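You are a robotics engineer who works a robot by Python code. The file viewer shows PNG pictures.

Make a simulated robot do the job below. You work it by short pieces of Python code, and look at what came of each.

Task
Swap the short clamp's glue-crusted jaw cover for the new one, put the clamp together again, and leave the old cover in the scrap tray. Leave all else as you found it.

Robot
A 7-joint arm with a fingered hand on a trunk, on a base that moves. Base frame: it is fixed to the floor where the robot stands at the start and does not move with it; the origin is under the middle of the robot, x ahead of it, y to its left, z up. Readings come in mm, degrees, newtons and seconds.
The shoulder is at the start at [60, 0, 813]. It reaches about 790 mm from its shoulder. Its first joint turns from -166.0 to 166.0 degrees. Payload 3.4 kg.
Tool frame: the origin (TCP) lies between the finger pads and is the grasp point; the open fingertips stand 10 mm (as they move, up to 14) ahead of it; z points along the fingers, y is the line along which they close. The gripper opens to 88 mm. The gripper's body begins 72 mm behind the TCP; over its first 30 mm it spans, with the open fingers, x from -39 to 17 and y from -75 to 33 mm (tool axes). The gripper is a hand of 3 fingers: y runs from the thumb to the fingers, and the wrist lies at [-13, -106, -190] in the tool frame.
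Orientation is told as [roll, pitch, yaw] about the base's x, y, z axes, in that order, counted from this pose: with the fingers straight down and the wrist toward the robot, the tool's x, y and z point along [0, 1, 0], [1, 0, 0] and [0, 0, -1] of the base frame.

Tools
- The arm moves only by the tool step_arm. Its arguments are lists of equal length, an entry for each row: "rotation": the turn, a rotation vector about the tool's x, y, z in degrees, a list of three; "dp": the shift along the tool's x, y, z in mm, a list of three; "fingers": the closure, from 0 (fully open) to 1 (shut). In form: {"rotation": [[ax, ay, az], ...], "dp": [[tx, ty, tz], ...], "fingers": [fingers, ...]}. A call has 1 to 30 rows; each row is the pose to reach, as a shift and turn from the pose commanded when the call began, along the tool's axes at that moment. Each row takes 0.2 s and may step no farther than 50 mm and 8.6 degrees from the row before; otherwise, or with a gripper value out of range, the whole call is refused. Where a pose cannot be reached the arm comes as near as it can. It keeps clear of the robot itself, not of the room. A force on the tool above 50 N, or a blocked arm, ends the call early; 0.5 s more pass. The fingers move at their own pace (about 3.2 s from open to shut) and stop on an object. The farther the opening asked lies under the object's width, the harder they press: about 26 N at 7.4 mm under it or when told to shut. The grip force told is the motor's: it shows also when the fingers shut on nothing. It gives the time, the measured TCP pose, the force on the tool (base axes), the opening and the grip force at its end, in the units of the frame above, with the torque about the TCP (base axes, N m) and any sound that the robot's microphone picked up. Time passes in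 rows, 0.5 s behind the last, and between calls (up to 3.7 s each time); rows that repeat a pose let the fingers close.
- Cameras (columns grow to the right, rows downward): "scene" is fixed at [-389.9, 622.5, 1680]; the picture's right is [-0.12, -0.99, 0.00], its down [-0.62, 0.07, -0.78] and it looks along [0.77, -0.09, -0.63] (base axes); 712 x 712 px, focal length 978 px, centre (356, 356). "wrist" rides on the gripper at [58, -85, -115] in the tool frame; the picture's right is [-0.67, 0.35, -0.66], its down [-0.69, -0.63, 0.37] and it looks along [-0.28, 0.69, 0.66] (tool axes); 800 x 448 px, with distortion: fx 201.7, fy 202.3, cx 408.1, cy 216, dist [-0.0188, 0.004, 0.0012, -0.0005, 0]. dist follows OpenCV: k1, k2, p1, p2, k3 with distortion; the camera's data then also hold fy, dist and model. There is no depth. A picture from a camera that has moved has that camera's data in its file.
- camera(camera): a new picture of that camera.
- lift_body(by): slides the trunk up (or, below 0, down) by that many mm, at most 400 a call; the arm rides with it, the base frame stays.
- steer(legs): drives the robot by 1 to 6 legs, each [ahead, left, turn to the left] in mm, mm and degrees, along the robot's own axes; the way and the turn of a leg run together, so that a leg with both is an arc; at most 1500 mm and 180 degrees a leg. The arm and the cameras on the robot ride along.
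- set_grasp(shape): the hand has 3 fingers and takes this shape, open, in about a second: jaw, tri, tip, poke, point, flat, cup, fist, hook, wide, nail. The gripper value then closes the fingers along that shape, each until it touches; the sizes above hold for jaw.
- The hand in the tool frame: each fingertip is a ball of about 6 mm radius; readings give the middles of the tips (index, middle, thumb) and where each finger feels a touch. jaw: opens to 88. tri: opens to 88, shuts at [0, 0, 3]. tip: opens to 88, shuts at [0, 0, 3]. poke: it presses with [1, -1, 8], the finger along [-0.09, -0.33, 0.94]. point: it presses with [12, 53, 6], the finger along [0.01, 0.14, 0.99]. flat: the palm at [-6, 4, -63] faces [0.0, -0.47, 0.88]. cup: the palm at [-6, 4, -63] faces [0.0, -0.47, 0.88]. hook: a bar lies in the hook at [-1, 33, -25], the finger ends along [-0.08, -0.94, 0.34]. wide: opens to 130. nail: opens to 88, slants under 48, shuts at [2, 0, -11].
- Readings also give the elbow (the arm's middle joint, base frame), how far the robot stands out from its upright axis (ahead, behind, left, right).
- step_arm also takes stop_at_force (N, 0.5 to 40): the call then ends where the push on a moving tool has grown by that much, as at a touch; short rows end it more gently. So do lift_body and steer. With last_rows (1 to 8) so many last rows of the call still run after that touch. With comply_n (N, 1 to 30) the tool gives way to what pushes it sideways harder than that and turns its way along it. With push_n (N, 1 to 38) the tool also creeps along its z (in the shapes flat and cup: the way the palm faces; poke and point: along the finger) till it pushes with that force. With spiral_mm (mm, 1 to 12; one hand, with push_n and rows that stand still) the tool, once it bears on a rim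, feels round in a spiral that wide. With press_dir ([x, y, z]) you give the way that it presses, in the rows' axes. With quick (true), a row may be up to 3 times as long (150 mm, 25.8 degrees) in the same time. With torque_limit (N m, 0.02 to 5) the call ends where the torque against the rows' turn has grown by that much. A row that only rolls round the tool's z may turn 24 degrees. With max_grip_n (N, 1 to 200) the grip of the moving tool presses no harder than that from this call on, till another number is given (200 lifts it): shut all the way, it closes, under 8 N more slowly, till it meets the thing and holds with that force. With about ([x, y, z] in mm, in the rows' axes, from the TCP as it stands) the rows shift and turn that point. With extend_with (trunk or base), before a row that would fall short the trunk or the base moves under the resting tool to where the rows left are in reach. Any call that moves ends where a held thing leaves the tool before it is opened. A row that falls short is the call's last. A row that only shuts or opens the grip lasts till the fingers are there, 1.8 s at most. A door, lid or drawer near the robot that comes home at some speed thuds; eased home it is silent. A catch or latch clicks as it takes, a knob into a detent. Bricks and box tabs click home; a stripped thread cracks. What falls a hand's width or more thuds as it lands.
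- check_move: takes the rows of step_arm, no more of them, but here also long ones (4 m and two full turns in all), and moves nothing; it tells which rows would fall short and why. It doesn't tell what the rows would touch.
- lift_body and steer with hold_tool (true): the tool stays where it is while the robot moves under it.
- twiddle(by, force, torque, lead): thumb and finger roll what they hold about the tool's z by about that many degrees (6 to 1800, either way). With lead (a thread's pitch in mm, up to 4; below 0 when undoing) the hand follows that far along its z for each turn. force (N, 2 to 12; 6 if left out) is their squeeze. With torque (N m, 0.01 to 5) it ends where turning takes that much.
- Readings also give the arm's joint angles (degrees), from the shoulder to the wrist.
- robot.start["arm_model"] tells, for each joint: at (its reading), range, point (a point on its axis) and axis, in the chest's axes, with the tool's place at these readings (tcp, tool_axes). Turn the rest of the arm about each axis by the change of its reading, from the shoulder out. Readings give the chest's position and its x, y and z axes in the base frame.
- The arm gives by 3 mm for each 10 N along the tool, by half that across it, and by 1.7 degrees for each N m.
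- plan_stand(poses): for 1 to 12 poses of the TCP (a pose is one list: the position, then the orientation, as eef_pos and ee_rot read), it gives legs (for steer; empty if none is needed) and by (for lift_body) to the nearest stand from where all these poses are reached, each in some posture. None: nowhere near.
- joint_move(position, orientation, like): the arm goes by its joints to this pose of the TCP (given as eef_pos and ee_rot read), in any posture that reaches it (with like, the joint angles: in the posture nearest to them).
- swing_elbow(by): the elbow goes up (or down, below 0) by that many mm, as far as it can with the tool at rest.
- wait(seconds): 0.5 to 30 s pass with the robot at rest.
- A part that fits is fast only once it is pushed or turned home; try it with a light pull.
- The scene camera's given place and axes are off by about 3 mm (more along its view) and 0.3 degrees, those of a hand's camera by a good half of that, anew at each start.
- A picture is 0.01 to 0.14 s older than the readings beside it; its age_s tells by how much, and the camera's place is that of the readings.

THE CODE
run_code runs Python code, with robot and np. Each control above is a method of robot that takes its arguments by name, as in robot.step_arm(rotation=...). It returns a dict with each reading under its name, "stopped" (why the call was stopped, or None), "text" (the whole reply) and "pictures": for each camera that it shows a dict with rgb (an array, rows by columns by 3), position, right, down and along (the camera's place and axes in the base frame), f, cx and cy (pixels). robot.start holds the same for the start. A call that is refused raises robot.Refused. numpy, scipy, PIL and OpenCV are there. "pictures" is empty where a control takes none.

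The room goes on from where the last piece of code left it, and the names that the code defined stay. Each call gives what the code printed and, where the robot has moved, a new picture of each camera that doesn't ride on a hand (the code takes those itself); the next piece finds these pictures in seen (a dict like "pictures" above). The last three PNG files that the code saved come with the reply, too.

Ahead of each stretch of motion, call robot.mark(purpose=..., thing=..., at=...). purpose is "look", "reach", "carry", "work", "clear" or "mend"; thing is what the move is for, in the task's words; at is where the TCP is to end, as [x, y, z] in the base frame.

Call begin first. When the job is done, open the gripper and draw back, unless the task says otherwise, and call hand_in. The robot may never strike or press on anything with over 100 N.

Request:
begin()

```text
The code runs in /workdir/runs/start0.
clock: 0.0
eef_pos: [190.7, 425.5, 1008.0]
ee_rot: [-0.2, -0.1, 0.1]
force: [0.1, 0.0, 0.0]
ft_torque: [-0.01, -0.02, -0.02]
grip_width: 87.9
gripper_force: 0.0
shape: jaw
fingertips: [[5.6, 48.7, 2.1], [-8.7, 49.7, 3.0], [-0.2, -49.9, 1.8]]
joint angles: [-86.9, 27.0, -1.5, 36.5, -38.5, 108.5, 70.4]
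elbow: [66.8, 148.3, 1030.8]
trunk travel left (down, up): [-286.0, 304.0]
robot x, y, heading: [3.1, 0.5, 0.1]
stands out: [256.0, 245.0, 502.0, 236.0]
chest position: [-1.2, 1.4, 813.1]
chest axes: [[1.0, 0.0, 0.0008], [0.0, 1.0, -0.0013], [-0.0008, 0.0013, 1.0]]
at 0 s; pictures: scene
```

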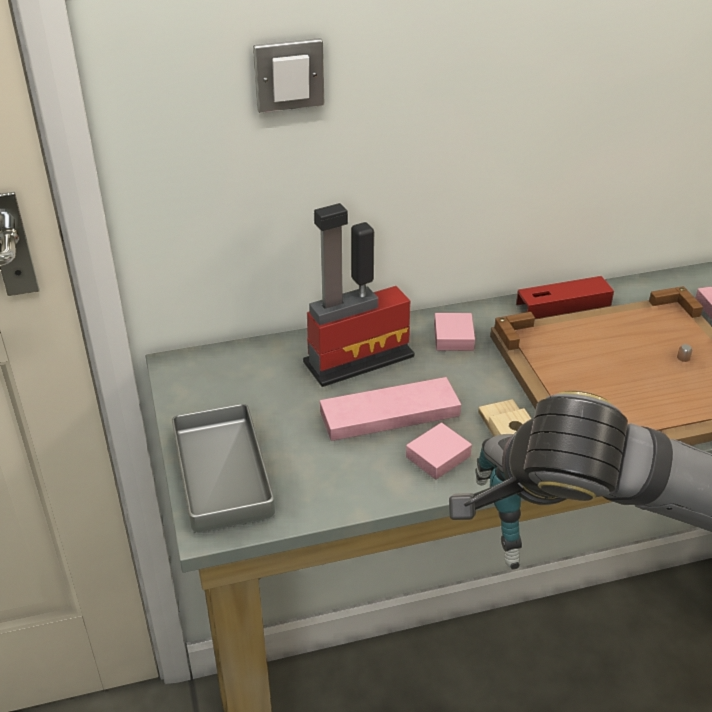

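```python
from PIL import Image
import json
print({k:v for k,v in robot.start.items() if k not in('pictures',)})
s=robot.camera(camera='scene')['pictures']['scene']
w=robot.camera(camera='wrist')['pictures']['wrist']
print({k:v for k,v in s.items() if k!='rgb'})
print({k:v for k,v in w.items() if k!='rgb'})
def crop(p,box,sc,name):
    im=Image.fromarray(p['rgb'] if isinstance(p,dict) else p).crop(box)
    im=im.resize((int(im.width*sc),int(im.height*sc)),Image.BICUBIC); im.save(name)
crop(s,(270,180,470,400),5,'a.png')
crop(s,(470,240,712,460),4,'b.png')
crop(w,(0,0,800,448),1.6,'c.png')
```

```text
{'stopped': None, 'text': 'clock: 0.0\neef_pos: [190.7, 425.5, 1008.0]\nee_rot: [-0.2, -0.1, 0.1]\nforce: [0.1, 0.0, 0.0]\nft_torque: [-0.01, -0.02, -0.02]\ngrip_width: 87.9\ngripper_force: 0.0\nshape: jaw\nfingertips: [[5.6, 48.7, 2.1], [-8.7, 49.7, 3.0], [-0.2, -49.9, 1.8]]\njoint angles: [-86.9, 27.0, -1.5, 36.5, -38.5, 108.5, 70.4]\nelbow: [66.8, 148.3, 1030.8]\ntrunk travel left (down, up): [-286.0, 304.0]\nrobot x, y, heading: [3.1, 0.5, 0.1]\nstands out: [256.0, 245.0, 502.0, 236.0]\nchest position: [-1.2, 1.4, 813.1]\nchest axes: [[1.0, 0.0, 0.0008], [0.0, 1.0, -0.0013], [-0.0008, 0.0013, 1.0]]', 'clock': 0.0, 'eef_pos': [190.7, 425.5, 1008.0], 'ee_rot': [-0.2, -0.1, 0.1], 'force': [0.1, 0.0, 0.0], 'ft_torque': [-0.01, -0.02, -0.02], 'grip_width': 87.9, 'gripper_force': 0.0, 'shape': 'jaw', 'fingertips': [[5.6, 48.7, 2.1], [-8.7, 49.7, 3.0], [-0.2, -49.9, 1.8]], 'joint angles': [-86.9, 27.0, -1.5, 36.5, -38.5, 108.5, 70.4], 'elbow': [66.8, 148.3, 1030.8], 'trunk travel left (down, up)': [-286.0, 304.0], 'robot x, y, heading': [3.1, 0.5, 0.1], 'stands out': [256.0, 245.0, 502.0, 236.0], 'chest position': [-1.2, 1.4, 813.1], 'chest axes': [[1.0, 0.0, 0.0008], [0.0, 1.0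, -0.0013], [-0.0008, 0.0013, 1.0]], 'arm_model': {'at': [-86.93, 27.03, -1.49, 36.5, -38.52, 108.53, 70.36], 'range': [[-164.0, 164.0], [-84.0, 118.0], [-147.0, 147.0], [2.0, 147.0], [-164.0, 164.0], [-115.0, 115.0], [-172.0, 172.0]], 'point': [[60.5, -0.9, -153.2], [60.7, -1.1, 0.3], [62.6, 34.3, 69.9], [69.7, 147.2, 216.9], [74.5, 220.7, 291.9], [88.0, 409.2, 386.3], [130.1, 409.3, 330.4]], 'axis': [[-0.0008, 0.0013, -1.0], [-0.9986, 0.0536, 0.0009], [0.0251, 0.4527, 0.8913], [-0.997, 0.0767, -0.0109], [0.0637, 0.8923, 0.4469], [-0.7527, 0.337, -0.5656], [0.601, 0.0012, -0.7992]], 'slides': [False, False, False, False, False, False, False], 'tcp': [193.7, 422.1, 196.4], 'tool_axes': [[0.0001, 1.0, 0.0016], [1.0, -0.0001, -0.001], [-0.001, 0.0016, -1.0]]}}
{'position': array([-389.9,  622.5, 1680. ]), 'right': array([-0.1199, -0.9928,  0.    ]), 'down': array([-0.6212,  0.075 , -0.7801]), 'along': array([ 0.7744, -0.0935, -0.6257]), 'f': 978.1, 'cx': 356.0, 'cy': 356.0, 'age_s': 0.029}
{'position': array([ 107.8,  482.6, 1123.4]), 'right': array([ 0.3474, -0.6697,  0.6564]), 'down': array([-0.6286, -0.6857, -0.367 ]), 'along': array([ 0.6959, -0.2851, -0.6592]), 'f': 201.7, 'cx': 408.1, 'cy': 216.0, 'fy': 202.3, 'dist': array([-0.0188,  0.004 ,  0.0012, -0.0005,  0.    ]), 'model': 'radial', 'age_s': 0.023}
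at 0 s; pictures: a.png, b.png, c.png
```

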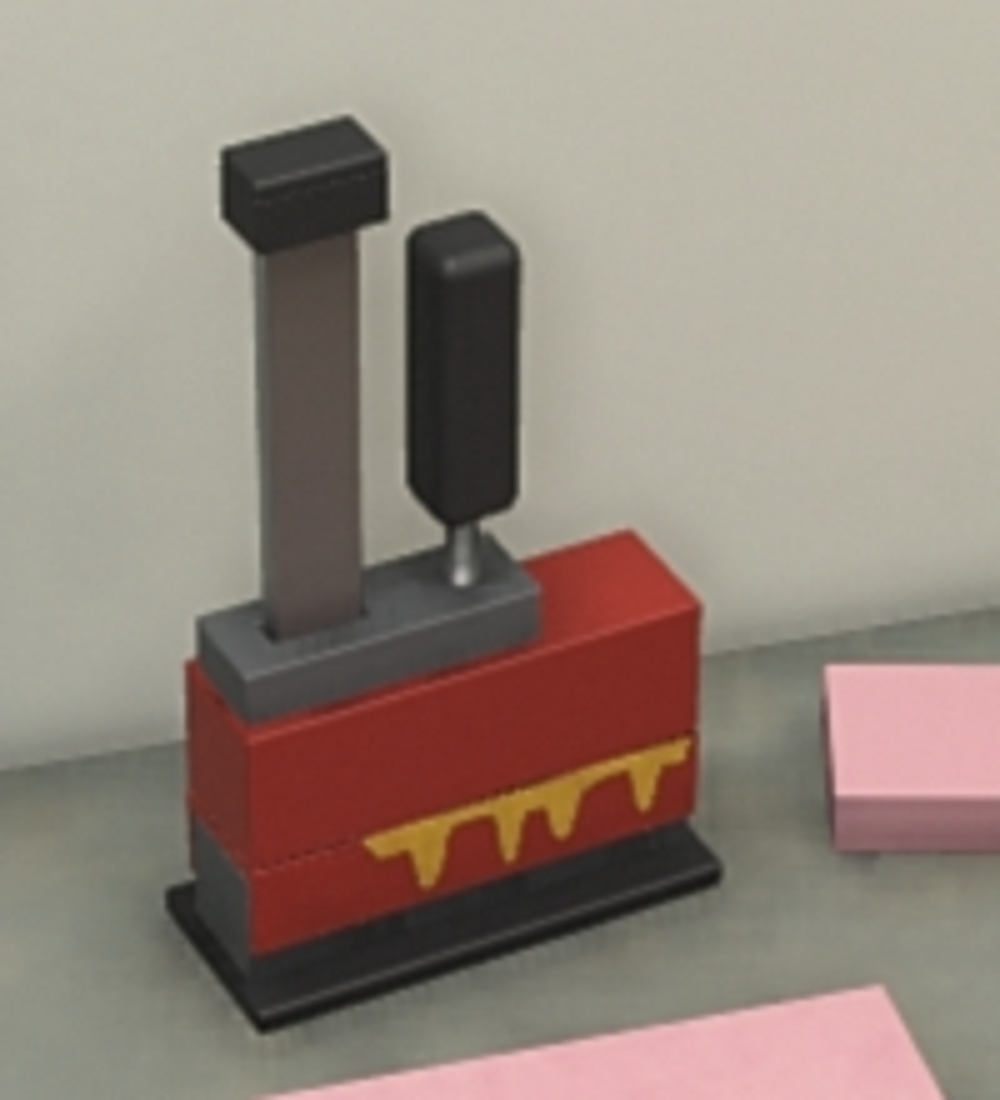

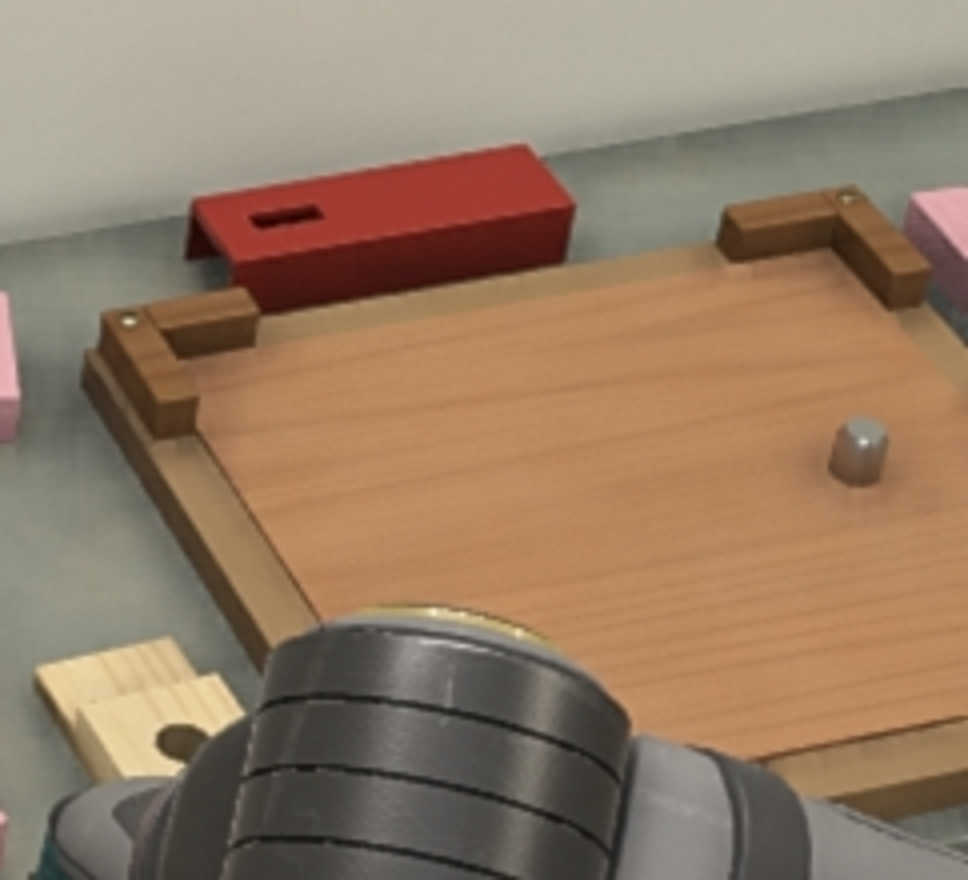

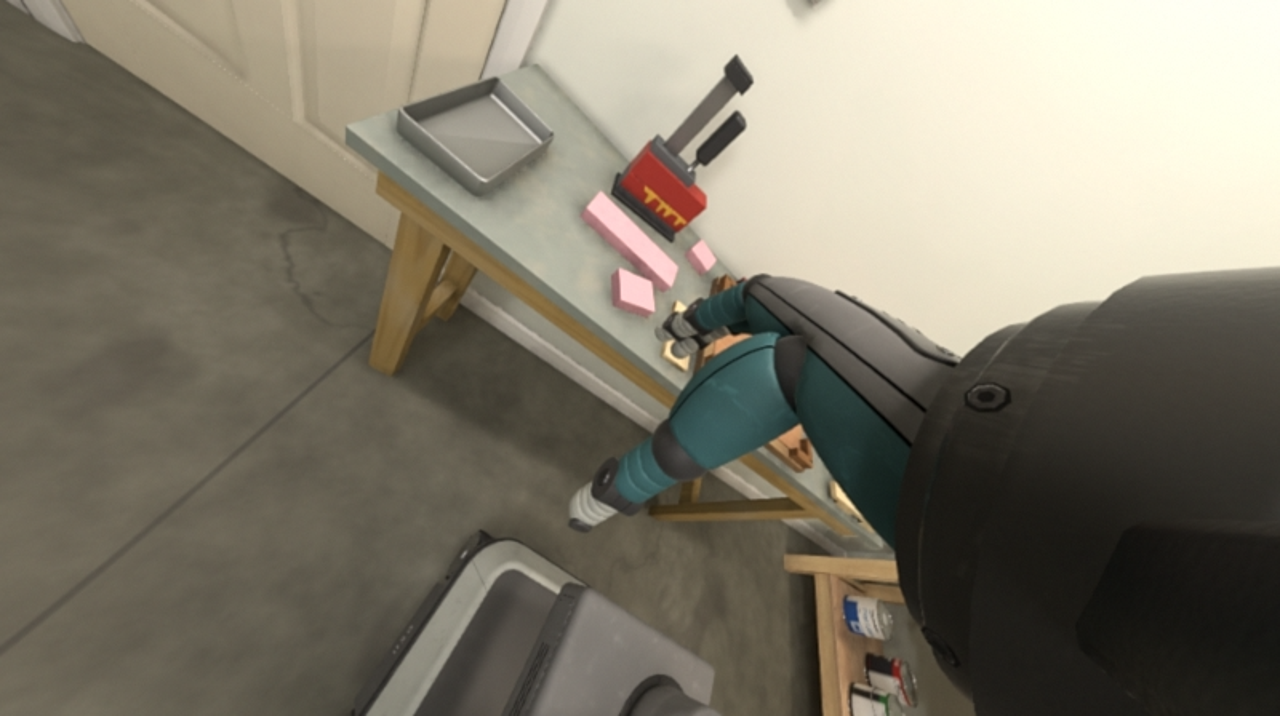

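```python
import cv2
from scipy.spatial.transform import Rotation as Rot
from PIL import ImageDraw
def camR(p):
    R=np.array([p['right'],p['down'],p['along']],float)
    u,_,vt=np.linalg.svd(R); return u@vt
def camK(p): return np.array([[p['f'],0,p['cx']],[0,p.get('fy',p['f']),p['cy']],[0,0,1.]])
def camD(p): return np.array(p.get('dist',np.zeros(5)),float)
def proj(p,X):
    X=np.atleast_2d(np.array(X,float)); c=(X-p['position'])@camR(p).T
    uv,_=cv2.projectPoints(c.reshape(-1,1,3),np.zeros(3),np.zeros(3),camK(p),camD(p)); return uv.reshape(-1,2)
def ray(p,uv):
    n=cv2.undistortPoints(np.array(uv,float).reshape(1,1,2),camK(p),camD(p)).ravel()
    d=camR(p).T@np.array([n[0],n[1],1]); return d/np.linalg.norm(d)
def onz(p,uv,z):
    d=ray(p,uv); return p['position']+d*(z-p['position'][2])/d[2]
def tri(obs):
    A=np.zeros((3,3));b=np.zeros(3)
    for p,uv in obs:
        d=ray(p,uv);M=np.eye(3)-np.outer(d,d);A+=M;b+=M@p['position']
    X=np.linalg.solve(A,b)
    return X,[np.round(proj(p,X)[0]-uv,1) for p,uv in obs]
def gcrop(p,box,sc,name,step=10,pts=None,lines=None,gamma=1.0):
    a=p['rgb'] if isinstance(p,dict) else p
    if gamma!=1: a=(255*(a/255.)**gamma).astype(np.uint8)
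    im=Image.fromarray(a).crop(box)
    im=im.resize((int(im.width*sc),int(im.height*sc)),Image.BICUBIC)
    d=ImageDraw.Draw(im)
    f=lambda u,v:((u+.5-box[0])*sc,(v+.5-box[1])*sc)
    if step:
        for u in range((box[0]//step+1)*step,box[2],step):
            x,_=f(u,0); d.line([(x,0),(x,8)],fill=(255,255,0)); d.text((x+2,8),str(u),fill=(0,0,255))
        for v in range((box[1]//step+1)*step,box[3],step):
            _,y=f(0,v); d.line([(0,y),(8,y)],fill=(255,255,0)); d.text((10,y-5),str(v),fill=(0,0,255))
    if pts is not None:
        for u,v in pts:
            x,y=f(u,v); d.ellipse([x-2,y-2,x+2,y+2],outline=(0,255,0))
    if lines is not None:
        for L in lines:
            d.line([f(*q) for q in L],fill=(0,255,255),width=1)
    im.save(name)
s0,w0=s,w
gcrop(w,(370,25,490,165),8,'a.png')
gcrop(w,(200,30,370,140),6,'b.png')
gcrop(s,(135,335,335,585),4,'c.png')
```

```text
at 0 s; pictures: a.png, b.png, c.png
```

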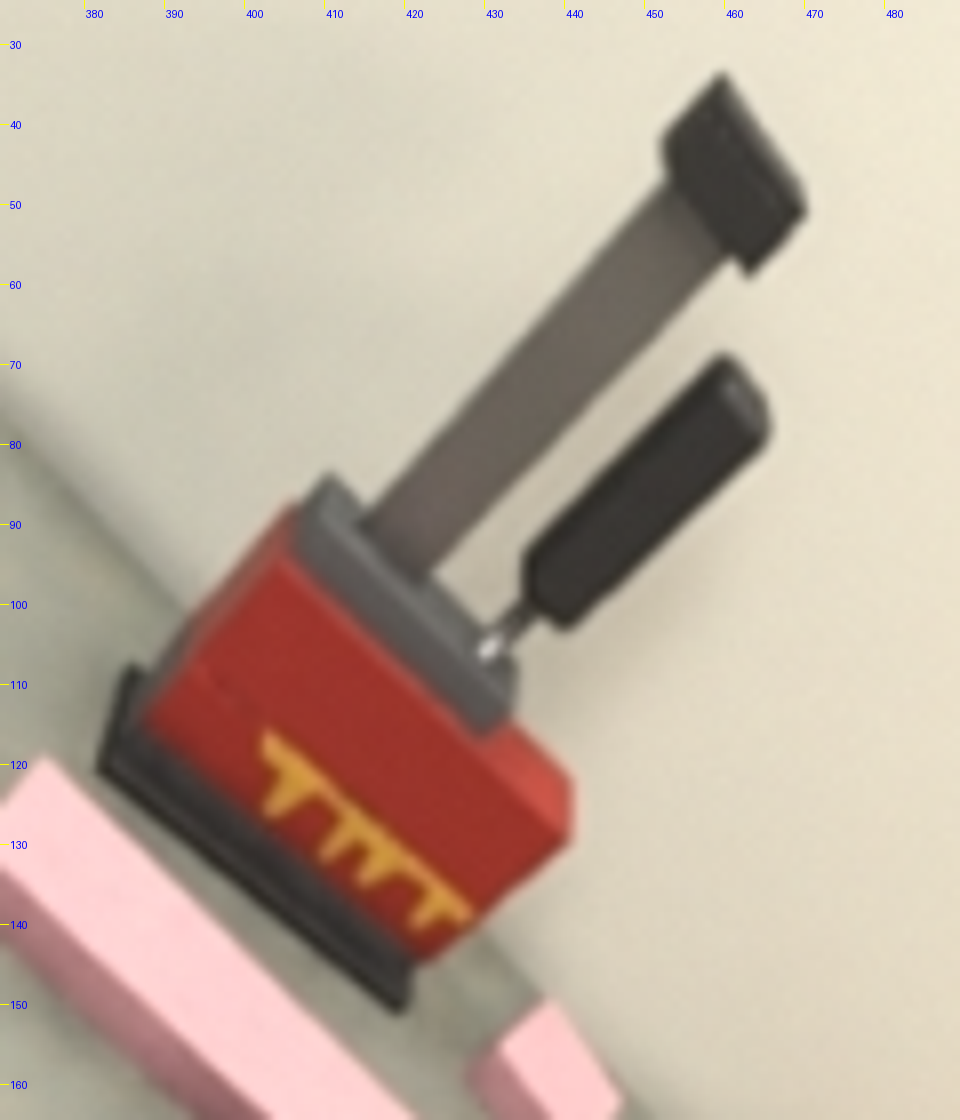

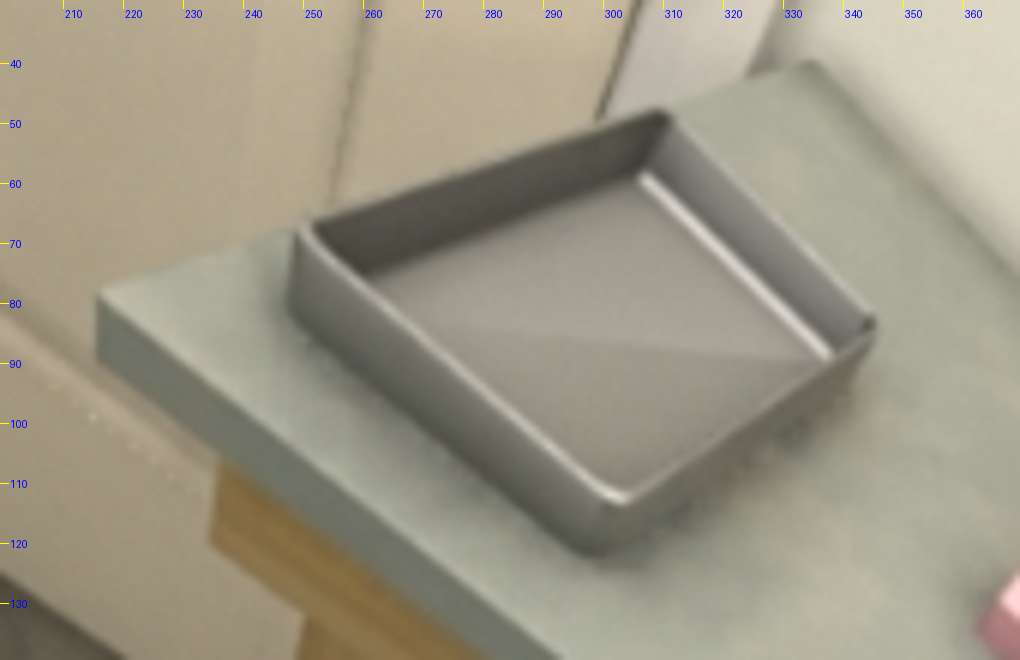

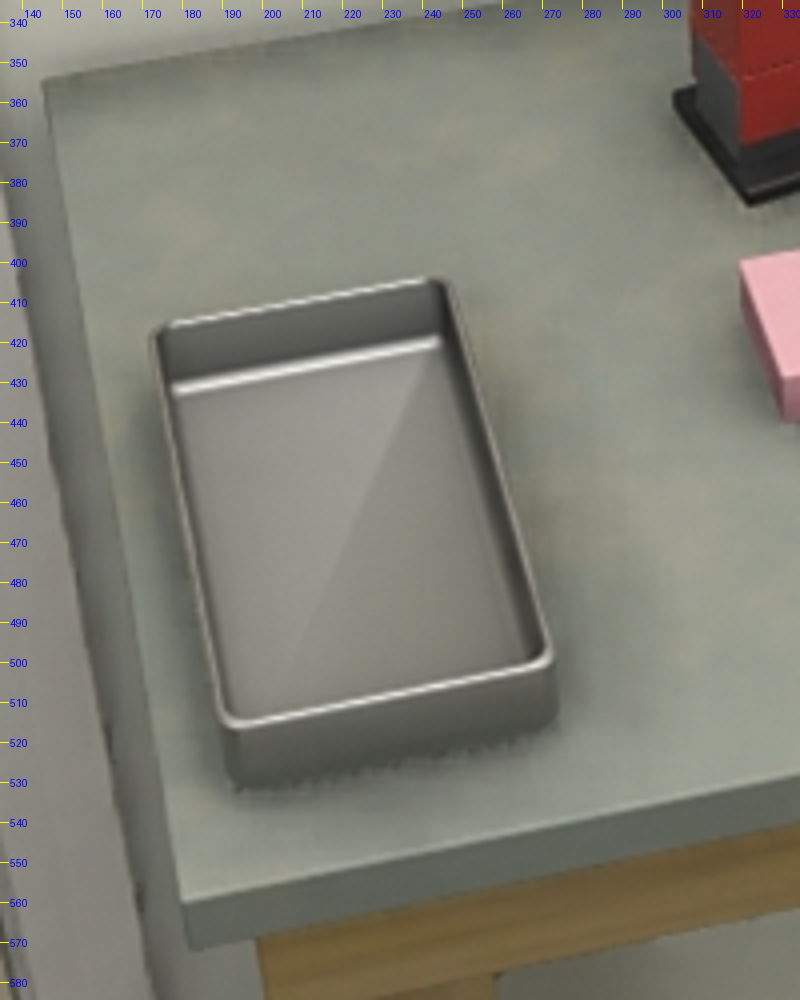

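```python
np.set_printoptions(precision=1,suppress=True)
P={'tFL':((179.5,559.5),(215.7,78)),'tBL':((145.3,354),(335,39.3)),'jFL':((319.5,326.5),(404.3,94)),'jFR':((409.9,300.5),(441,129.5)),
'fFL':((322.1,386.1),(381.5,121)),'fFR':((413.9,355.5),(419.5,151.5)),'cFL':((320.5,217.5),(459.5,33.5)),'cFR':((347.1,210.5),(470.3,50.5)),
'trayFL':((191,515),(249.5,67)),'trayFR':((271,500),(302.5,112.5))}
for k,(a,b) in P.items(): print(k,*tri([(s0,a),(w0,b)]))
gcrop(s0,(295,275,425,395),8,'a.png',gamma=.7)
gcrop(s0,(300,195,390,305),9,'b.png',gamma=.6)
gcrop(s0,(505,265,625,330),9,'c.png',gamma=.7)
```

```text
tFL [344.7 734.  812.8] [array([-0.1, -0.5]), array([-0.3,  0.3])]
tBL [718.8 790.1 814.1] [array([-0.7,  1.5]), array([ 0.9, -0.1])]
jFL [630.6 550.1 907. ] [array([-2.1,  1.8]), array([1.4, 0.4])]
jFR [680.4 422.9 904.1] [array([-2.7,  0.8]), array([1.1, 0.8])]
fFL [613.4 549.  819.5] [array([-1.1,  1.3]), array([0.9, 0. ])]
fFR [670.7 415.5 814.8] [array([-2.4,  0.9]), array([1. , 0.6])]
cFL [ 640.   545.3 1065.8] [array([-3. ,  1.6]), array([1.9, 1. ])]
cFR [ 658.4  510.3 1063. ] [array([-2.7,  1.1]), array([1.5, 1. ])]
trayFL [381.5 718.3 843.7] [array([-0. , -0.3]), array([-0.2,  0.1])]
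trayFR [392.2 626.7 845.5] [array([ 0. , -0.5]), array([-0.3,  0.2])]
at 0 s; pictures: a.png, b.png, c.png
```

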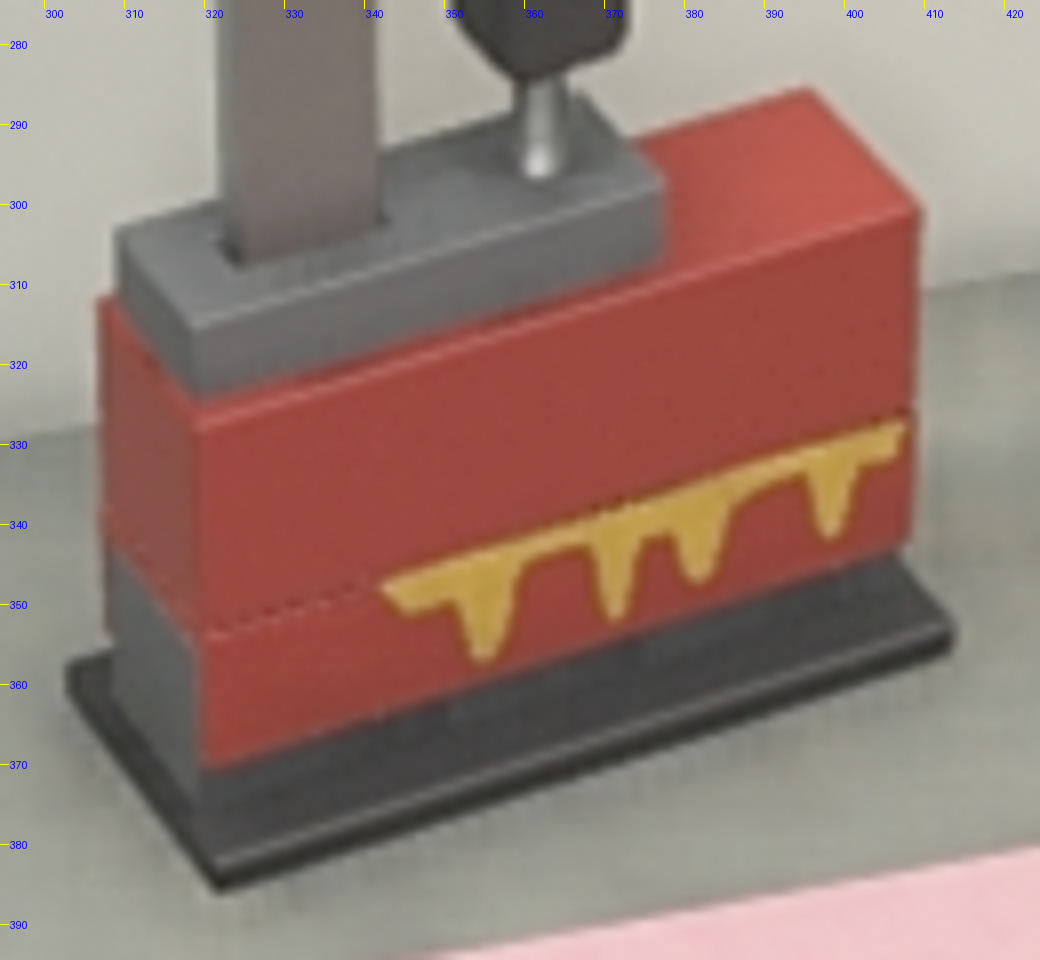

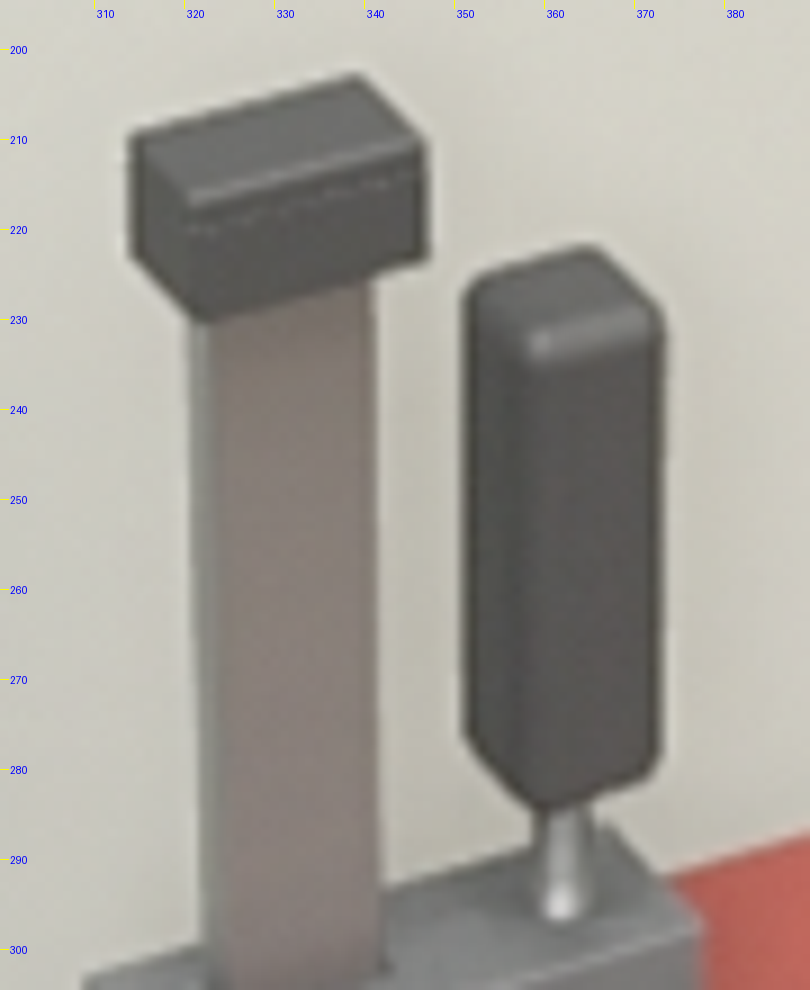

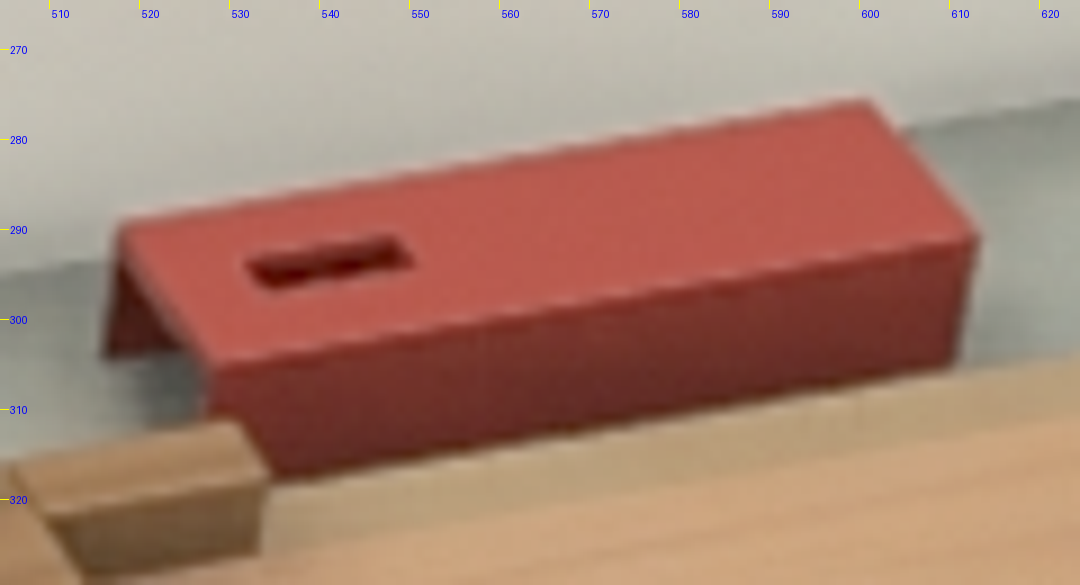

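```python
ZT=814
for k,uv in {'fFLb':(322,386),'fFRb':(413.7,355.7),'fBLb':(302.8,361),'tFL':(179.5,559.5),'tF2':(335,527),'tBL':(145.3,354),'tB2':(425,308.5),'tB3':(625,275.5),'ncBL':(516,304.5),
 'pinkLong FL':(330,440),'pinkLong FR':(460,415),'pinkS FL':(436,350),'pinkS FR':(474,349),'pink3':(436,477)}.items(): print(k,onz(s0,uv,ZT))
a=onz(s0,(322,386),ZT);b=onz(s0,(413.7,355.7),ZT);c=onz(s0,(302.8,361),ZT)
u=(b-a)/np.linalg.norm(b-a);print(np.linalg.norm(b-a),np.linalg.norm(c-a),np.degrees(np.arctan2(u[1],u[0])),np.degrees(np.arctan2((c-a)[1],(c-a)[0])))
from scipy.optimize import least_squares
# model in clamp coords: u along jaw (from bar to tip), v away from robot, origin bar centre
names='x y th fl0 fl1 fw fh j0 j1 jw zc0 zc1 zj g1 gw zg bw bt cw ct zk0 zk1'.split()
x0=[640,520,-68,-35,115,28,5,-30,110,20,20,45,90,55,17,105,14,4.5,19,10,228,250]
def model(q):
    d=dict(zip(names,q));g=type('o',(),d)
    L=[((g.fl0,-g.fw,0),(322,386)),((g.fl1,-g.fw,0),(413.7,355.7)),((g.fl0,g.fw,0),(302.8,361)),((g.fl0,-g.fw,g.fh),(321.7,382.5)),((g.fl1,-g.fw,g.fh),(414,352.3)),((g.fl0,g.fw,g.fh),(302.6,357.5)),
    ((g.j0,-g.jw,g.zc0),(319.6,370.7)),((g.j1,-g.jw,g.zc0),(408.5,342)),((g.j0,-g.jw,g.zc1),(319.4,354.5)),((g.j1,-g.jw,g.zc1),(409,325.5)),
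    ((g.j0,-g.jw,g.zj),(319.2,327.5)),((g.j1,-g.jw,g.zj),(410,300.2)),((g.j1,g.jw,g.zj),(395.6,285)),((g.j0,g.jw,g.zj),(306.4,311.6)),
    ((g.j0+1,-g.gw,g.zg),(318.7,315.3)),((g.g1,-g.gw,g.zg),(377.5,297.2)),((g.g1,g.gw,g.zg),(367,285.5)),((g.j0+1,g.gw,g.zg),(308.6,303)),((g.g1,-g.gw,g.zj),(377.4,307)),((g.j0+1,-g.gw,g.zj),(318.9,325)),
    ((-g.cw,-g.ct,g.zk1),(320.5,216.7)),((g.cw,-g.ct,g.zk1),(347.2,210)),((g.cw,g.ct,g.zk1),(339.4,202.3)),((-g.cw,g.ct,g.zk1),(313.6,209)),((-g.cw,-g.ct,g.zk0),(321,230.6)),((g.cw,-g.ct,g.zk0),(347.3,223.5)),((-g.cw,g.ct,g.zk0),(313.8,223)),
    ((-g.bw,-g.bt,g.zg),(325,307)),((g.bw,-g.bt,g.zg),(342,301.8))]
    th=np.radians(g.th);U=np.array([np.cos(th),np.sin(th),0]);V=np.array([-np.sin(th),np.cos(th),0])
    X=np.array([np.array([g.x,g.y,ZT])+l[0][0]*U+l[0][1]*V+[0,0,l[0][2]] for l in L])
    return np.r_[(proj(s0,X)-np.array([l[1] for l in L])).ravel()]
r=least_squares(model,x0);print(dict(zip(names,np.round(r.x,1).tolist())),np.abs(r.fun).max())
for uv in [(517.5,289),(528.7,305),(613.4,290.5),(601.3,275.3),(531.5,293.2),(534.5,297),(550.7,294.2),(548.3,290.4)]: print(onz(s0,uv,ZT+28))
for uv in [(172,416),(245,403),(273,501),(190,517)]: print(onz(s0,uv,ZT+30))
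```

```text
fFLb [622.6 546.9 814. ]
fFRb [672.8 411.9 814. ]
fBLb [679.8 568.7 814. ]
tFL [342.9 733.8 814. ]
tF2 [369.7 555.4 814. ]
tBL [722.3 789.3 814. ]
tB2 [783.  376.2 814. ]
tB3 [832.5  47.6 814. ]
ncBL [776.7 237.6 814. ]
pinkLong FL [515.6 546.6 814. ]
pinkLong FR [542.3 372.1 814. ]
pinkS FL [681.8 378.2 814. ]
pinkS FR [677.6 323.9 814. ]
pink3 [434.8 424.1 814. ]
144.04099315198053 61.140110603908994 -69.6028581068618 20.860497798882264
{'x': 662.6, 'y': 527.4, 'th': -69.6, 'fl0': -32.5, 'fl1': 111.9, 'fw': 30.7, 'fh': 6.2, 'j0': -28.9, 'j1': 108.4, 'jw': 19.8, 'zc0': 18.1, 'zc1': 46.8, 'zj': 91.6, 'g1': 60.4, 'gw': 15.3, 'zg': 108.5, 'bw': 12.6, 'bt': 3.5, 'cw': 18.1, 'ct': 10.3, 'zk0': 231.2, 'zk1': 250.9} 0.8726095294196057
[777.5 238.  842. ]
[735.5 231.9 842. ]
[756.5  96.7 842. ]
[797.8 102.  842. ]
[764.3 220.  842. ]
[754.2 218.1 842. ]
[758.3 192.3 842. ]
[768.4 193.2 842. ]
[552.  743.9 844. ]
[565.9 651.2 844. ]
[391.  624.6 844. ]
[377.8 719.3 844. ]
at 0 s; pictures: none, as the robot has not moved
```

```python
R0=np.array([[0,1,0],[1,0,0],[0,0,-1.]]).T
def Rof(e): return Rot.from_euler('xyz',e,degrees=True).as_matrix()@R0
def Eof(R): return Rot.from_matrix(R@R0.T).as_euler('xyz',degrees=True)
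B=np.array([662.6,527.4,ZT]);TH=-69.6
def UV(th): t=np.radians(th);return np.array([np.cos(t),np.sin(t),0]),np.array([-np.sin(t),np.cos(t),0])
U,V=UV(TH);Z=np.array([0,0,1.])
def C(u,v,z): return B+u*U+v*V+z*Z
def onv(p,uv,v):
    d=ray(p,uv);t=(v-(p['position']-B)@V)/(d@V);X=p['position']+t*d-B;return np.array([X@U,X@V,X[2]])
print('handle top',onv(s0,(362,227.3),0),'screw base',onv(s0,(362,295.3),0),'h bottom FL',onv(s0,(359,285),-12),'h top FL',onv(s0,(359,233),-12),'h top FR',onv(s0,(373.5,229),-12))
poses=[list(C(0,0,241))+[0,0,20.4],list(C(48,0,420))+[0,0,20.4],list(C(50,0,35))+[0,0,20.4],[767,160,832,0,0,8.7],[470,685,835,0,0,98.5],[645,690,965,0,0,20.4],[450,540,825,0,0,20.4]]
poses=[[float(x) for x in p] for p in poses]
print(robot.plan_stand(poses=poses)['text'])
am=robot.start['arm_model']
def fk(q):
    R=np.eye(3);t=np.zeros(3);pts=[]
    for i in range(7):
        a=np.array(am['axis'][i]);a/=np.linalg.norm(a);p=np.array(am['point'][i])
        pts.append(R@p+t)
        Ri=Rot.from_rotvec(a*np.radians(q[i]-am['at'][i])).as_matrix()
        t=R@(p-Ri@p)+t;R=R@Ri
    return R@np.array(am['tcp'])+t,R@np.array(am['tool_axes']).T,np.array(pts)
rng=np.array(am['range'])
def ik(pose,stand,q0):
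    Rc=Rot.from_euler('z',stand[3],degrees=True).as_matrix()
    p=Rc.T@(np.array(pose[:3])-stand[:3]);R=Rc.T@Rof(pose[3:])
    mid=rng.mean(1);half=(rng[:,1]-rng[:,0])/2
    def f(q):
        a,b,_=fk(q);return np.r_[a-p,300*Rot.from_matrix(b@R.T).as_rotvec(),1.0*((q-mid)/half)**3,0.003*(q-q0)]
    r=least_squares(f,np.clip(q0,rng[:,0]+1,rng[:,1]-1),bounds=(rng[:,0],rng[:,1]))
    return r.x,np.linalg.norm(r.fun[:6]),Rc@fk(r.x)[2][3]+stand[:3]
for stand in [np.array([110,340,1100,8.5]),np.array([150,300,1100,8.5])]:
    q=np.array(am['at']);print(stand)
    for p in poses:
        q,e,el=ik(p,stand,q);print(np.array(p),q,round(e,1),el)
gcrop(w0,(200,180,600,448),3,'a.png',step=20,gamma=.7)
```

```text
handle top [ 44.4  -0.  213. ] screw base [ 44.8   0.  106.8] h bottom FL [ 34.  -12.  134.4] h top FL [ 33.8 -12.  214. ] h top FR [ 54.6 -12.  214.1]
legs: [[300.0, 225.0, 0.0]]
by: 300.0
[ 110.   340.  1100.     8.5]
[ 662.6  527.4 1055.     0.     0.    20.4] [-11.3  19.5  -1.9  93.4   3.7  30.1  -4.8] 0.0 [ 282.8  386.8 1334.4]
[ 679.3  482.4 1234.     0.     0.    20.4] [-3.7 20.8 -0.6 58.3  6.  64.3 -9.6] 0.0 [ 292.   373.5 1331.5]
[680.  480.5 849.    0.    0.   20.4] [  5.6  44.7  10.5  98.    2.2   1.4 -14.6] 0.0 [ 376.7  364.3 1261.7]
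[767.  160.  832.    0.    0.    8.7] [ 40.2  71.5  17.3  51.1  12.4  28.9 -48.5] 0.0 [ 394.4  221.1 1151.6]
[470.  685.  835.    0.    0.   98.5] [ 11.9  57.2  47.4 103.2  -8.1  19.5 -67.9] 0.0 [ 402.7  359.  1221.8]
[645.  690.  965.    0.    0.   20.4] [-35.6  40.2  -9.3  79.7 -11.9  25.6  27.6] 0.0 [ 313.2  478.6 1277.6]
[450.  540.  825.    0.    0.   20.4] [-52.   29.4 -21.5 143.3   9.5 -25.6  14.5] 0.0 [ 258.   477.  1311.5]
[ 150.   300.  1100.     8.5]
[ 662.6  527.4 1055.     0.     0.    20.4] [-24.8  15.   -8.9  99.8  -1.8  28.5   6.4] 0.0 [ 296.8  358.  1343.1]
[ 679.3  482.4 1234.     0.     0.    20.4] [-17.4  13.2  -9.2  68.8   4.2  61.2  -3.6] 0.0 [ 295.7  342.9 1346.1]
[680.  480.5 849.    0.    0.   20.4] [ -7.4  40.    2.8 106.2   1.1  -3.1  -4.1] 0.0 [ 396.1  362.2 1277.7]
[767.  160.  832.    0.    0.    8.7] [  3.9  66.1 -40.5  75.9 -86.1 -41.7  92.8] 0.0 [ 459.8  305.6 1181.8]
[470.  685.  835.    0.    0.   98.5] [-57.4  46.4 -26.1 104.8 -90.2 -44.3  56.3] 0.0 [ 309.8  493.  1257.8]
[645.  690.  965.    0.    0.   20.4] [-33.8  39.    3.   81.2 -34.   29.4  49.1] 0.0 [ 349.9  437.2 1281.1]
[450.  540.  825.    0.    0.   20.4] [  22.5   55.7   59.6  143.4 -132.9   60.7  126.2] 0.0 [ 435.6  281.9 1232.5]
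at 0 s; pictures: scene, a.png
```

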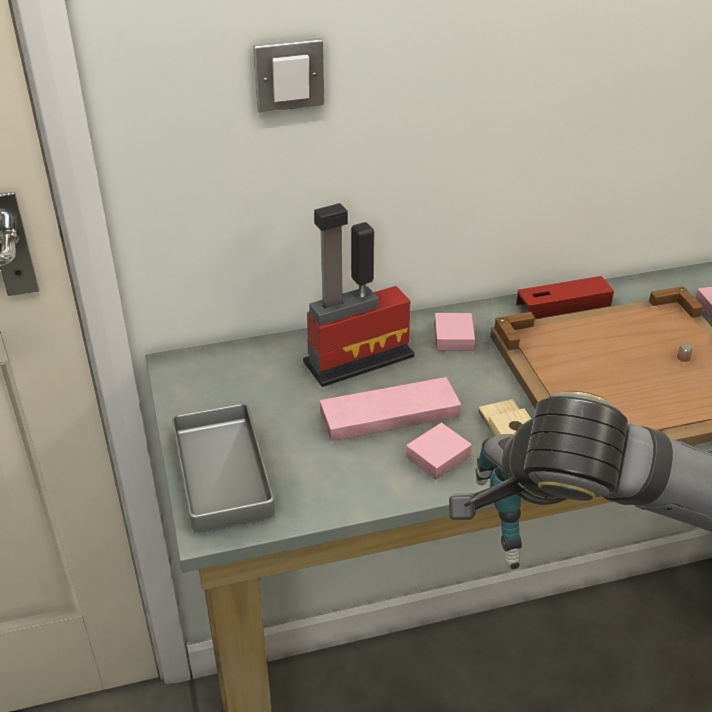

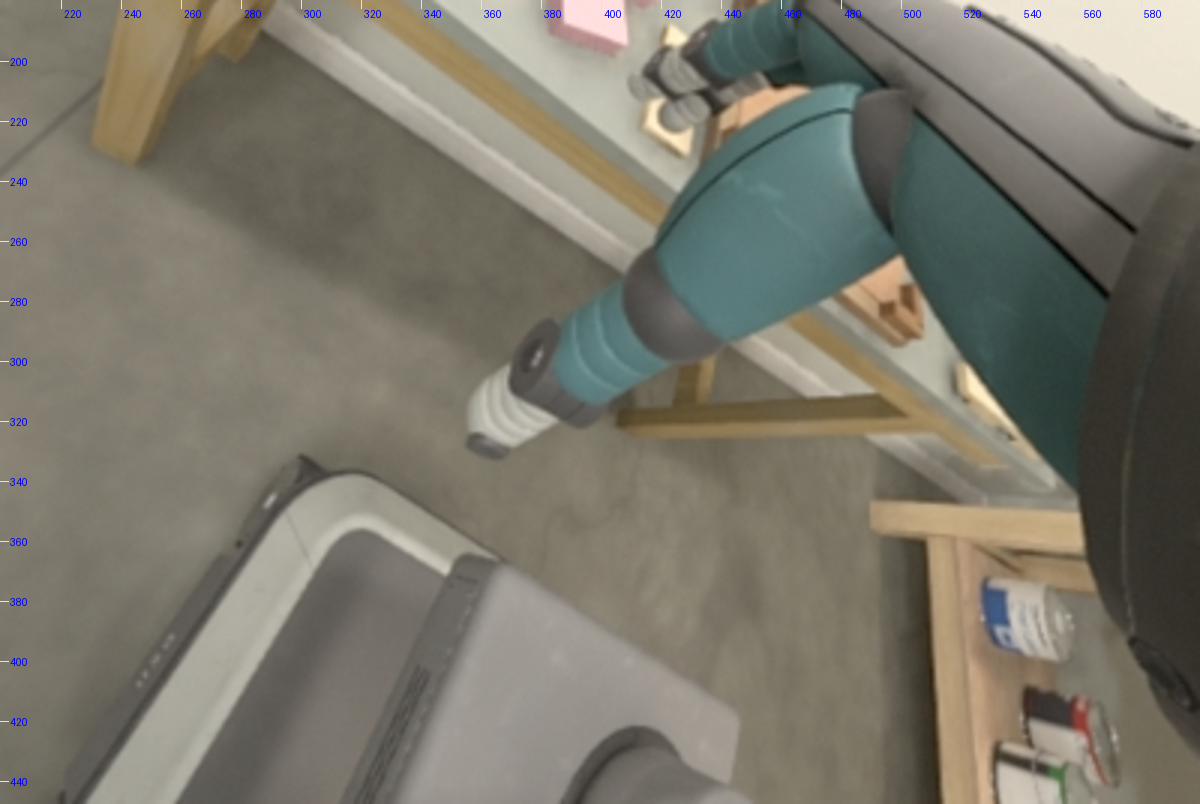

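```python
for z in (500,550,600,650): print(z,onz(w0,(365,365),z),onz(w0,(443,415),z))
print('leg',onz(w0,(245,234),0),onz(w0,(231,229),0),'leg2',onz(w0,(403,322),0))
poses=[list(C(0,0,241))+[0,0,20.4],list(C(43,0,400))+[0,0,20.4],[656,677,1210,0,0,20.4],[656,677,952,0,0,20.4],list(C(50,0,35))+[0,0,20.4],[767,160,832,0,0,8.7],[590,610,825,0,0,20.4],[470,685,835,0,0,98.5]]
for stand in [np.array(a,float) for a in ([110,340,1050,0],[130,360,1030,0],[130,340,1050,0],[150,350,1010,0],[150,330,1030,0],[130,380,1060,0])]:
    print(stand)
    for p in poses:
        q,e,el=ik(p,stand,np.array([-np.degrees(np.arctan2(p[1]-stand[1],p[0]-stand[0])),35,0,70,0,40,0]));print('  ',np.array(p),q,round(e,1),el)
```

```text
500 [197.9 105.  500. ] [ 197.9 -261.7  500. ]
550 [190.7 135.3 550. ] [ 190.7 -202.   550. ]
600 [183.4 165.6 600. ] [ 183.4 -142.3  600. ]
650 [176.2 195.9 650. ] [176.2 -82.6 650. ]
leg [433.9 666.1   0. ] [416.1 718.3   0. ] leg2 [ 569.2 -330.4    0. ]
[ 110.  340. 1050.    0.]
   [ 662.6  527.4 1055.     0.     0.    20.4] [-18.8  17.6   0.8  86.6   0.4  38.8  -1.2] 0.0 [ 276.2  374.9 1288.1]
   [ 677.6  487.1 1214.     0.     0.    20.4] [-11.7  24.8   3.5  46.5   2.2  71.8  -6. ] 0.0 [ 307.9  369.1 1272.2]
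   [ 656.   677.  1210.     0.     0.    20.4] [-36.3  46.7   1.8  13.8 -11.5  81.6  14.5] 19.1 [ 341.7  465.7 1204. ]
   [656.  677.  952.    0.    0.   20.4] [-44.1  38.5 -11.3  75.4  -6.4  31.1  21.5] 0.0 [ 310.8  465.  1233.2]
   [680.  480.5 849.    0.    0.   20.4] [-4.3 37.4 10.2 98.9 -2.2  7.6 -7.9] 0.0 [ 354.6  358.6 1236.7]
   [767.  160.  832.    0.    0.    8.7] [ 32.8  63.8  19.8  56.4   7.2  30.8 -42.6] 0.0 [ 385.4  214.4 1136.1]
   [590.  610.  825.    0.    0.   20.4] [-50.9  37.2 -19.1 107.5   8.3   1.4  10.5] 0.0 [ 295.   473.7 1238.3]
   [470.  685.  835.    0.    0.   98.5] [  4.9  50.8  51.8 103.6  -7.9  24.5 -62.9] 0.0 [ 387.4  346.9 1198.3]
[ 130.  360. 1030.    0.]
   [ 662.6  527.4 1055.     0.     0.    20.4] [-16.7  11.4   1.1  91.1   2.   40.5  -3.8] 0.0 [ 272.   383.6 1278.8]
   [ 677.6  487.1 1214.     0.     0.    20.4] [-8.8 19.9  4.4 49.7  3.3 73.7 -7.9] 0.0 [ 309.7  379.7 1263.5]
   [ 656.   677.  1210.     0.     0.    20.4] [-35.5  43.5   3.7  13.8 -12.8  85.6  13.6] 10.9 [ 355.7  479.  1195.6]
   [656.  677.  952.    0.    0.   20.4] [-43.9  30.6 -10.7  84.   -8.4  30.3  22. ] 0.0 [ 311.6  466.2 1237.3]
   [680.  480.5 849.    0.    0.   20.4] [  1.9  31.   14.6 105.7  -1.5   7.7 -10.8] 0.0 [ 353.4  361.7 1236.4]
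   [767.  160.  832.    0.    0.    8.7] [ 37.9  59.1  22.5  62.    6.6  31.3 -44.6] 0.0 [ 387.8  221.7 1136.5]
   [590.  610.  825.    0.    0.   20.4] [-52.5  29.9 -21.1 115.3   7.7   0.8   9.3] 0.0 [ 296.3  476.  1240.3]
   [470.  685.  835.    0.    0.   98.5] [ 11.9  45.6  57.1 111.6  -7.3  23.8 -62.1] 0.0 [ 391.4  345.6 1199.1]
[ 130.  340. 1050.    0.]
   [ 662.6  527.4 1055.     0.     0.    20.4] [-20.   13.4   0.4  92.2  -0.3  37.4   0.2] 0.0 [ 278.8  370.9 1295.6]
   [ 677.6  487.1 1214.     0.     0.    20.4] [-12.4  18.4   2.8  55.8   2.6  68.9  -5.8] 0.0 [ 302.6  364.9 1286.5]
   [ 656.   677.  1210.     0.     0.    20.4] [-37.9  45.8   0.8  13.8 -11.4  83.8  15.4] 8.6 [ 356.6  468.5 1207.3]
   [656.  677.  952.    0.    0.   20.4] [-47.1  35.  -12.7  81.3  -7.9  29.2  24.2] 0.0 [ 316.7  462.9 1244.5]
   [680.  480.5 849.    0.    0.   20.4] [ -4.7  34.1  10.1 104.5  -2.6   5.1  -6.7] 0.0 [ 363.7  358.8 1246.9]
   [767.  160.  832.    0.    0.    8.7] [ 37.1  59.7  23.5  65.6   4.6  26.8 -42.6] 0.0 [ 390.7  204.3 1154.4]
   [590.  610.  825.    0.    0.   20.4] [-55.5  35.2 -21.9 111.9  10.7  -0.3  10.1] 0.0 [ 301.2  476.6 1244.8]
   [470.  685.  835.    0.    0.   98.5] [  5.8  49.3  53.4 108.1  -9.7  21.6 -59.8] 0.0 [ 403.2  344.7 1204.5]
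[ 150.  350. 1010.    0.]
   [ 662.6  527.4 1055.     0.     0.    20.4] [-19.5   7.5   0.6  92.3   0.1  43.2  -0.4] 0.0 [ 274.8  371.6 1264. ]
   [ 677.6  487.1 1214.     0.     0.    20.4] [-11.4  17.7   3.5  48.6   2.6  76.8  -5.8] 0.0 [ 320.   372.7 1247.9]
   [ 656.   677.  1210.     0.     0.    20.4] [-37.4  41.4   7.   13.8 -17.1  87.7  15.7] 15.2 [ 365.3  472.2 1183.1]
   [656.  677.  952.    0.    0.   20.4] [-46.6  27.1 -10.6  85.5 -11.4  33.   25.9] 0.0 [ 317.4  452.2 1226.9]
   [680.  480.5 849.    0.    0.   20.4] [ -1.2  24.9  12.9 110.3   0.7   8.7 -10. ] 0.0 [ 350.7  359.1 1232.2]
   [767.  160.  832.    0.    0.    8.7] [ 41.3  52.   25.3  72.    5.4  28.9 -43.2] 0.0 [ 388.8  211.5 1145.9]
   [590.  610.  825.    0.    0.   20.4] [-63.   26.1 -28.9 118.1   4.7   3.4  15.5] 0.0 [ 290.   467.2 1231. ]
   [470.  685.  835.    0.    0.   98.5] [ 11.3  40.6  59.2 114.1  -3.7  23.6 -60.5] 0.0 [ 395.9  341.7 1196.3]
[ 150.  330. 1030.    0.]
   [ 662.6  527.4 1055.     0.     0.    20.4] [-22.7   9.5   0.1  93.5  -2.4  40.    3.7] 0.0 [ 281.7  358.3 1281.5]
   [ 677.6  487.1 1214.     0.     0.    20.4] [-15.2  16.    1.9  55.1   1.6  71.9  -3.6] 0.0 [ 311.7  357.1 1271.1]
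   [ 656.   677.  1210.     0.     0.    20.4] [-40.4  43.7   1.1  13.8 -13.1  85.9  17.1] 12.7 [ 366.2  461.8 1195. ]
   [656.  677.  952.    0.    0.   20.4] [-49.9  31.4 -12.8  83.  -10.8  31.7  28. ] 0.0 [ 322.5  449.4 1235.1]
   [680.  480.5 849.    0.    0.   20.4] [ -8.4  28.3   8.  109.3  -1.1   5.9  -5.2] 0.0 [ 361.6  355.8 1243.5]
   [767.  160.  832.    0.    0.    8.7] [ 40.5  52.8  26.3  75.3   2.9  24.4 -40.6] 0.0 [ 392.4  193.6 1163.1]
   [590.  610.  825.    0.    0.   20.4] [-64.8  31.7 -28.7 114.8   8.9   2.2  15.2] 0.0 [ 294.8  468.7 1236.1]
   [470.  685.  835.    0.    0.   98.5] [  4.7  44.6  55.  110.7  -7.1  21.2 -57.4] 0.0 [ 409.2  340.4 1201.9]
[ 130.  380. 1060.    0.]
   [ 662.6  527.4 1055.     0.     0.    20.4] [-13.1  11.2   2.   96.9   4.9  35.1  -8.6] 0.0 [ 272.5  398.7 1309.1]
   [ 677.6  487.1 1214.     0.     0.    20.4] [ -5.6  15.1   4.2  62.3   6.   66.3 -11.7] 0.0 [ 290.8  390.9 1302.8]
   [ 656.   677.  1210.     0.     0.    20.4] [-37.   31.4  -6.4  39.3  -4.2  73.1  12. ] 0.0 [ 324.9  474.7 1264.7]
   [656.  677.  952.    0.    0.   20.4] [-43.   30.7 -11.7  89.9  -6.8  24.1  19.7] 0.0 [ 314.   483.8 1267.1]
   [680.  480.5 849.    0.    0.   20.4] [  7.6  35.4  17.8 106.5  -6.    3.6 -10.8] 0.0 [ 368.   365.6 1253.6]
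   [767.  160.  832.    0.    0.    8.7] [ 38.6  65.1  21.9  56.6   8.3  31.6 -48.9] 0.0 [ 393.6  232.9 1140.8]
   [590.  610.  825.    0.    0.   20.4] [-43.7  32.6 -13.9 117.4  10.3  -5.4   3.3] 0.0 [ 318.1  488.7 1262. ]
   [470.  685.  835.    0.    0.   98.5] [ 15.3  50.4  56.7 114.1 -13.7  20.7 -61.7] 0.0 [ 403.4  350.2 1211.6]
at 0 s; pictures: none, as the robot has not moved
```

```python
from scipy.spatial.transform import Slerp
last=robot.start
LOG=[]
def show(r):
    global last
    last=r;LOG.append({k:v for k,v in r.items() if k!='pictures'})
    skip=('elbow','trunk travel','stands out','chest axes','shape')
    print('\n'.join(l for l in r['text'].split('\n') if not l.startswith(skip)));print('stopped:',r['stopped']);print('--')
    return r
PICS={}
def snap(name):
    rs=robot.camera(camera='scene');rw=robot.camera(camera='wrist')
    d={'s':rs['pictures']['scene'],'w':rw['pictures']['wrist'],'p':np.array(last['eef_pos']),'e':np.array(last['ee_rot']),'tips':np.array(last['fingertips'])}
    PICS[name]=d;return d
PICS['0']={'s':s0,'w':w0,'p':np.array(robot.start['eef_pos']),'e':np.array(robot.start['ee_rot']),'tips':np.array(robot.start['fingertips'])}
robot.mark(purpose='reach',thing="short clamp's end cap",at=[318,765,1228])
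show(robot.lift_body(by=220))
snap('1')
show(robot.steer(legs=[[127,340,0]]))
d=snap('2')
gcrop(d['w'],(0,0,800,448),1.6,'a.png',step=50)
```

```text
clock: 3.4
eef_pos: [192.4, 425.7, 1227.6]
ee_rot: [-0.2, -0.2, 0.1]
force: [0.0, 0.0, -0.6]
ft_torque: [-0.03, -0.03, -0.05]
grip_width: 87.7
gripper_force: 0.1
fingertips: [[5.6, 48.7, 2.1], [-8.7, 49.7, 3.0], [-0.2, -49.9, 1.8]]
joint angles: [-87.0, 27.1, -1.6, 36.5, -38.5, 108.5, 70.3]
robot x, y, heading: [3.1, 0.5, 0.1]
chest position: [-0.6, 0.8, 1032.5]
stopped: None
--
clock: 6.0
eef_pos: [315.8, 776.4, 1228.5]
ee_rot: [-0.1, 0.0, 0.7]
force: [-0.5, 0.2, -0.2]
ft_torque: [0.03, 0.03, 0.0]
grip_width: 87.7
gripper_force: 0.0
fingertips: [[5.6, 48.7, 2.1], [-8.7, 49.7, 3.0], [-0.2, -49.9, 1.8]]
joint angles: [-87.0, 27.1, -1.6, 36.3, -38.5, 108.6, 70.2]
robot x, y, heading: [129.0, 349.8, 0.6]
chest position: [125.7, 349.6, 1033.4]
stopped: None
--
at 6 s; pictures: scene, a.png
```

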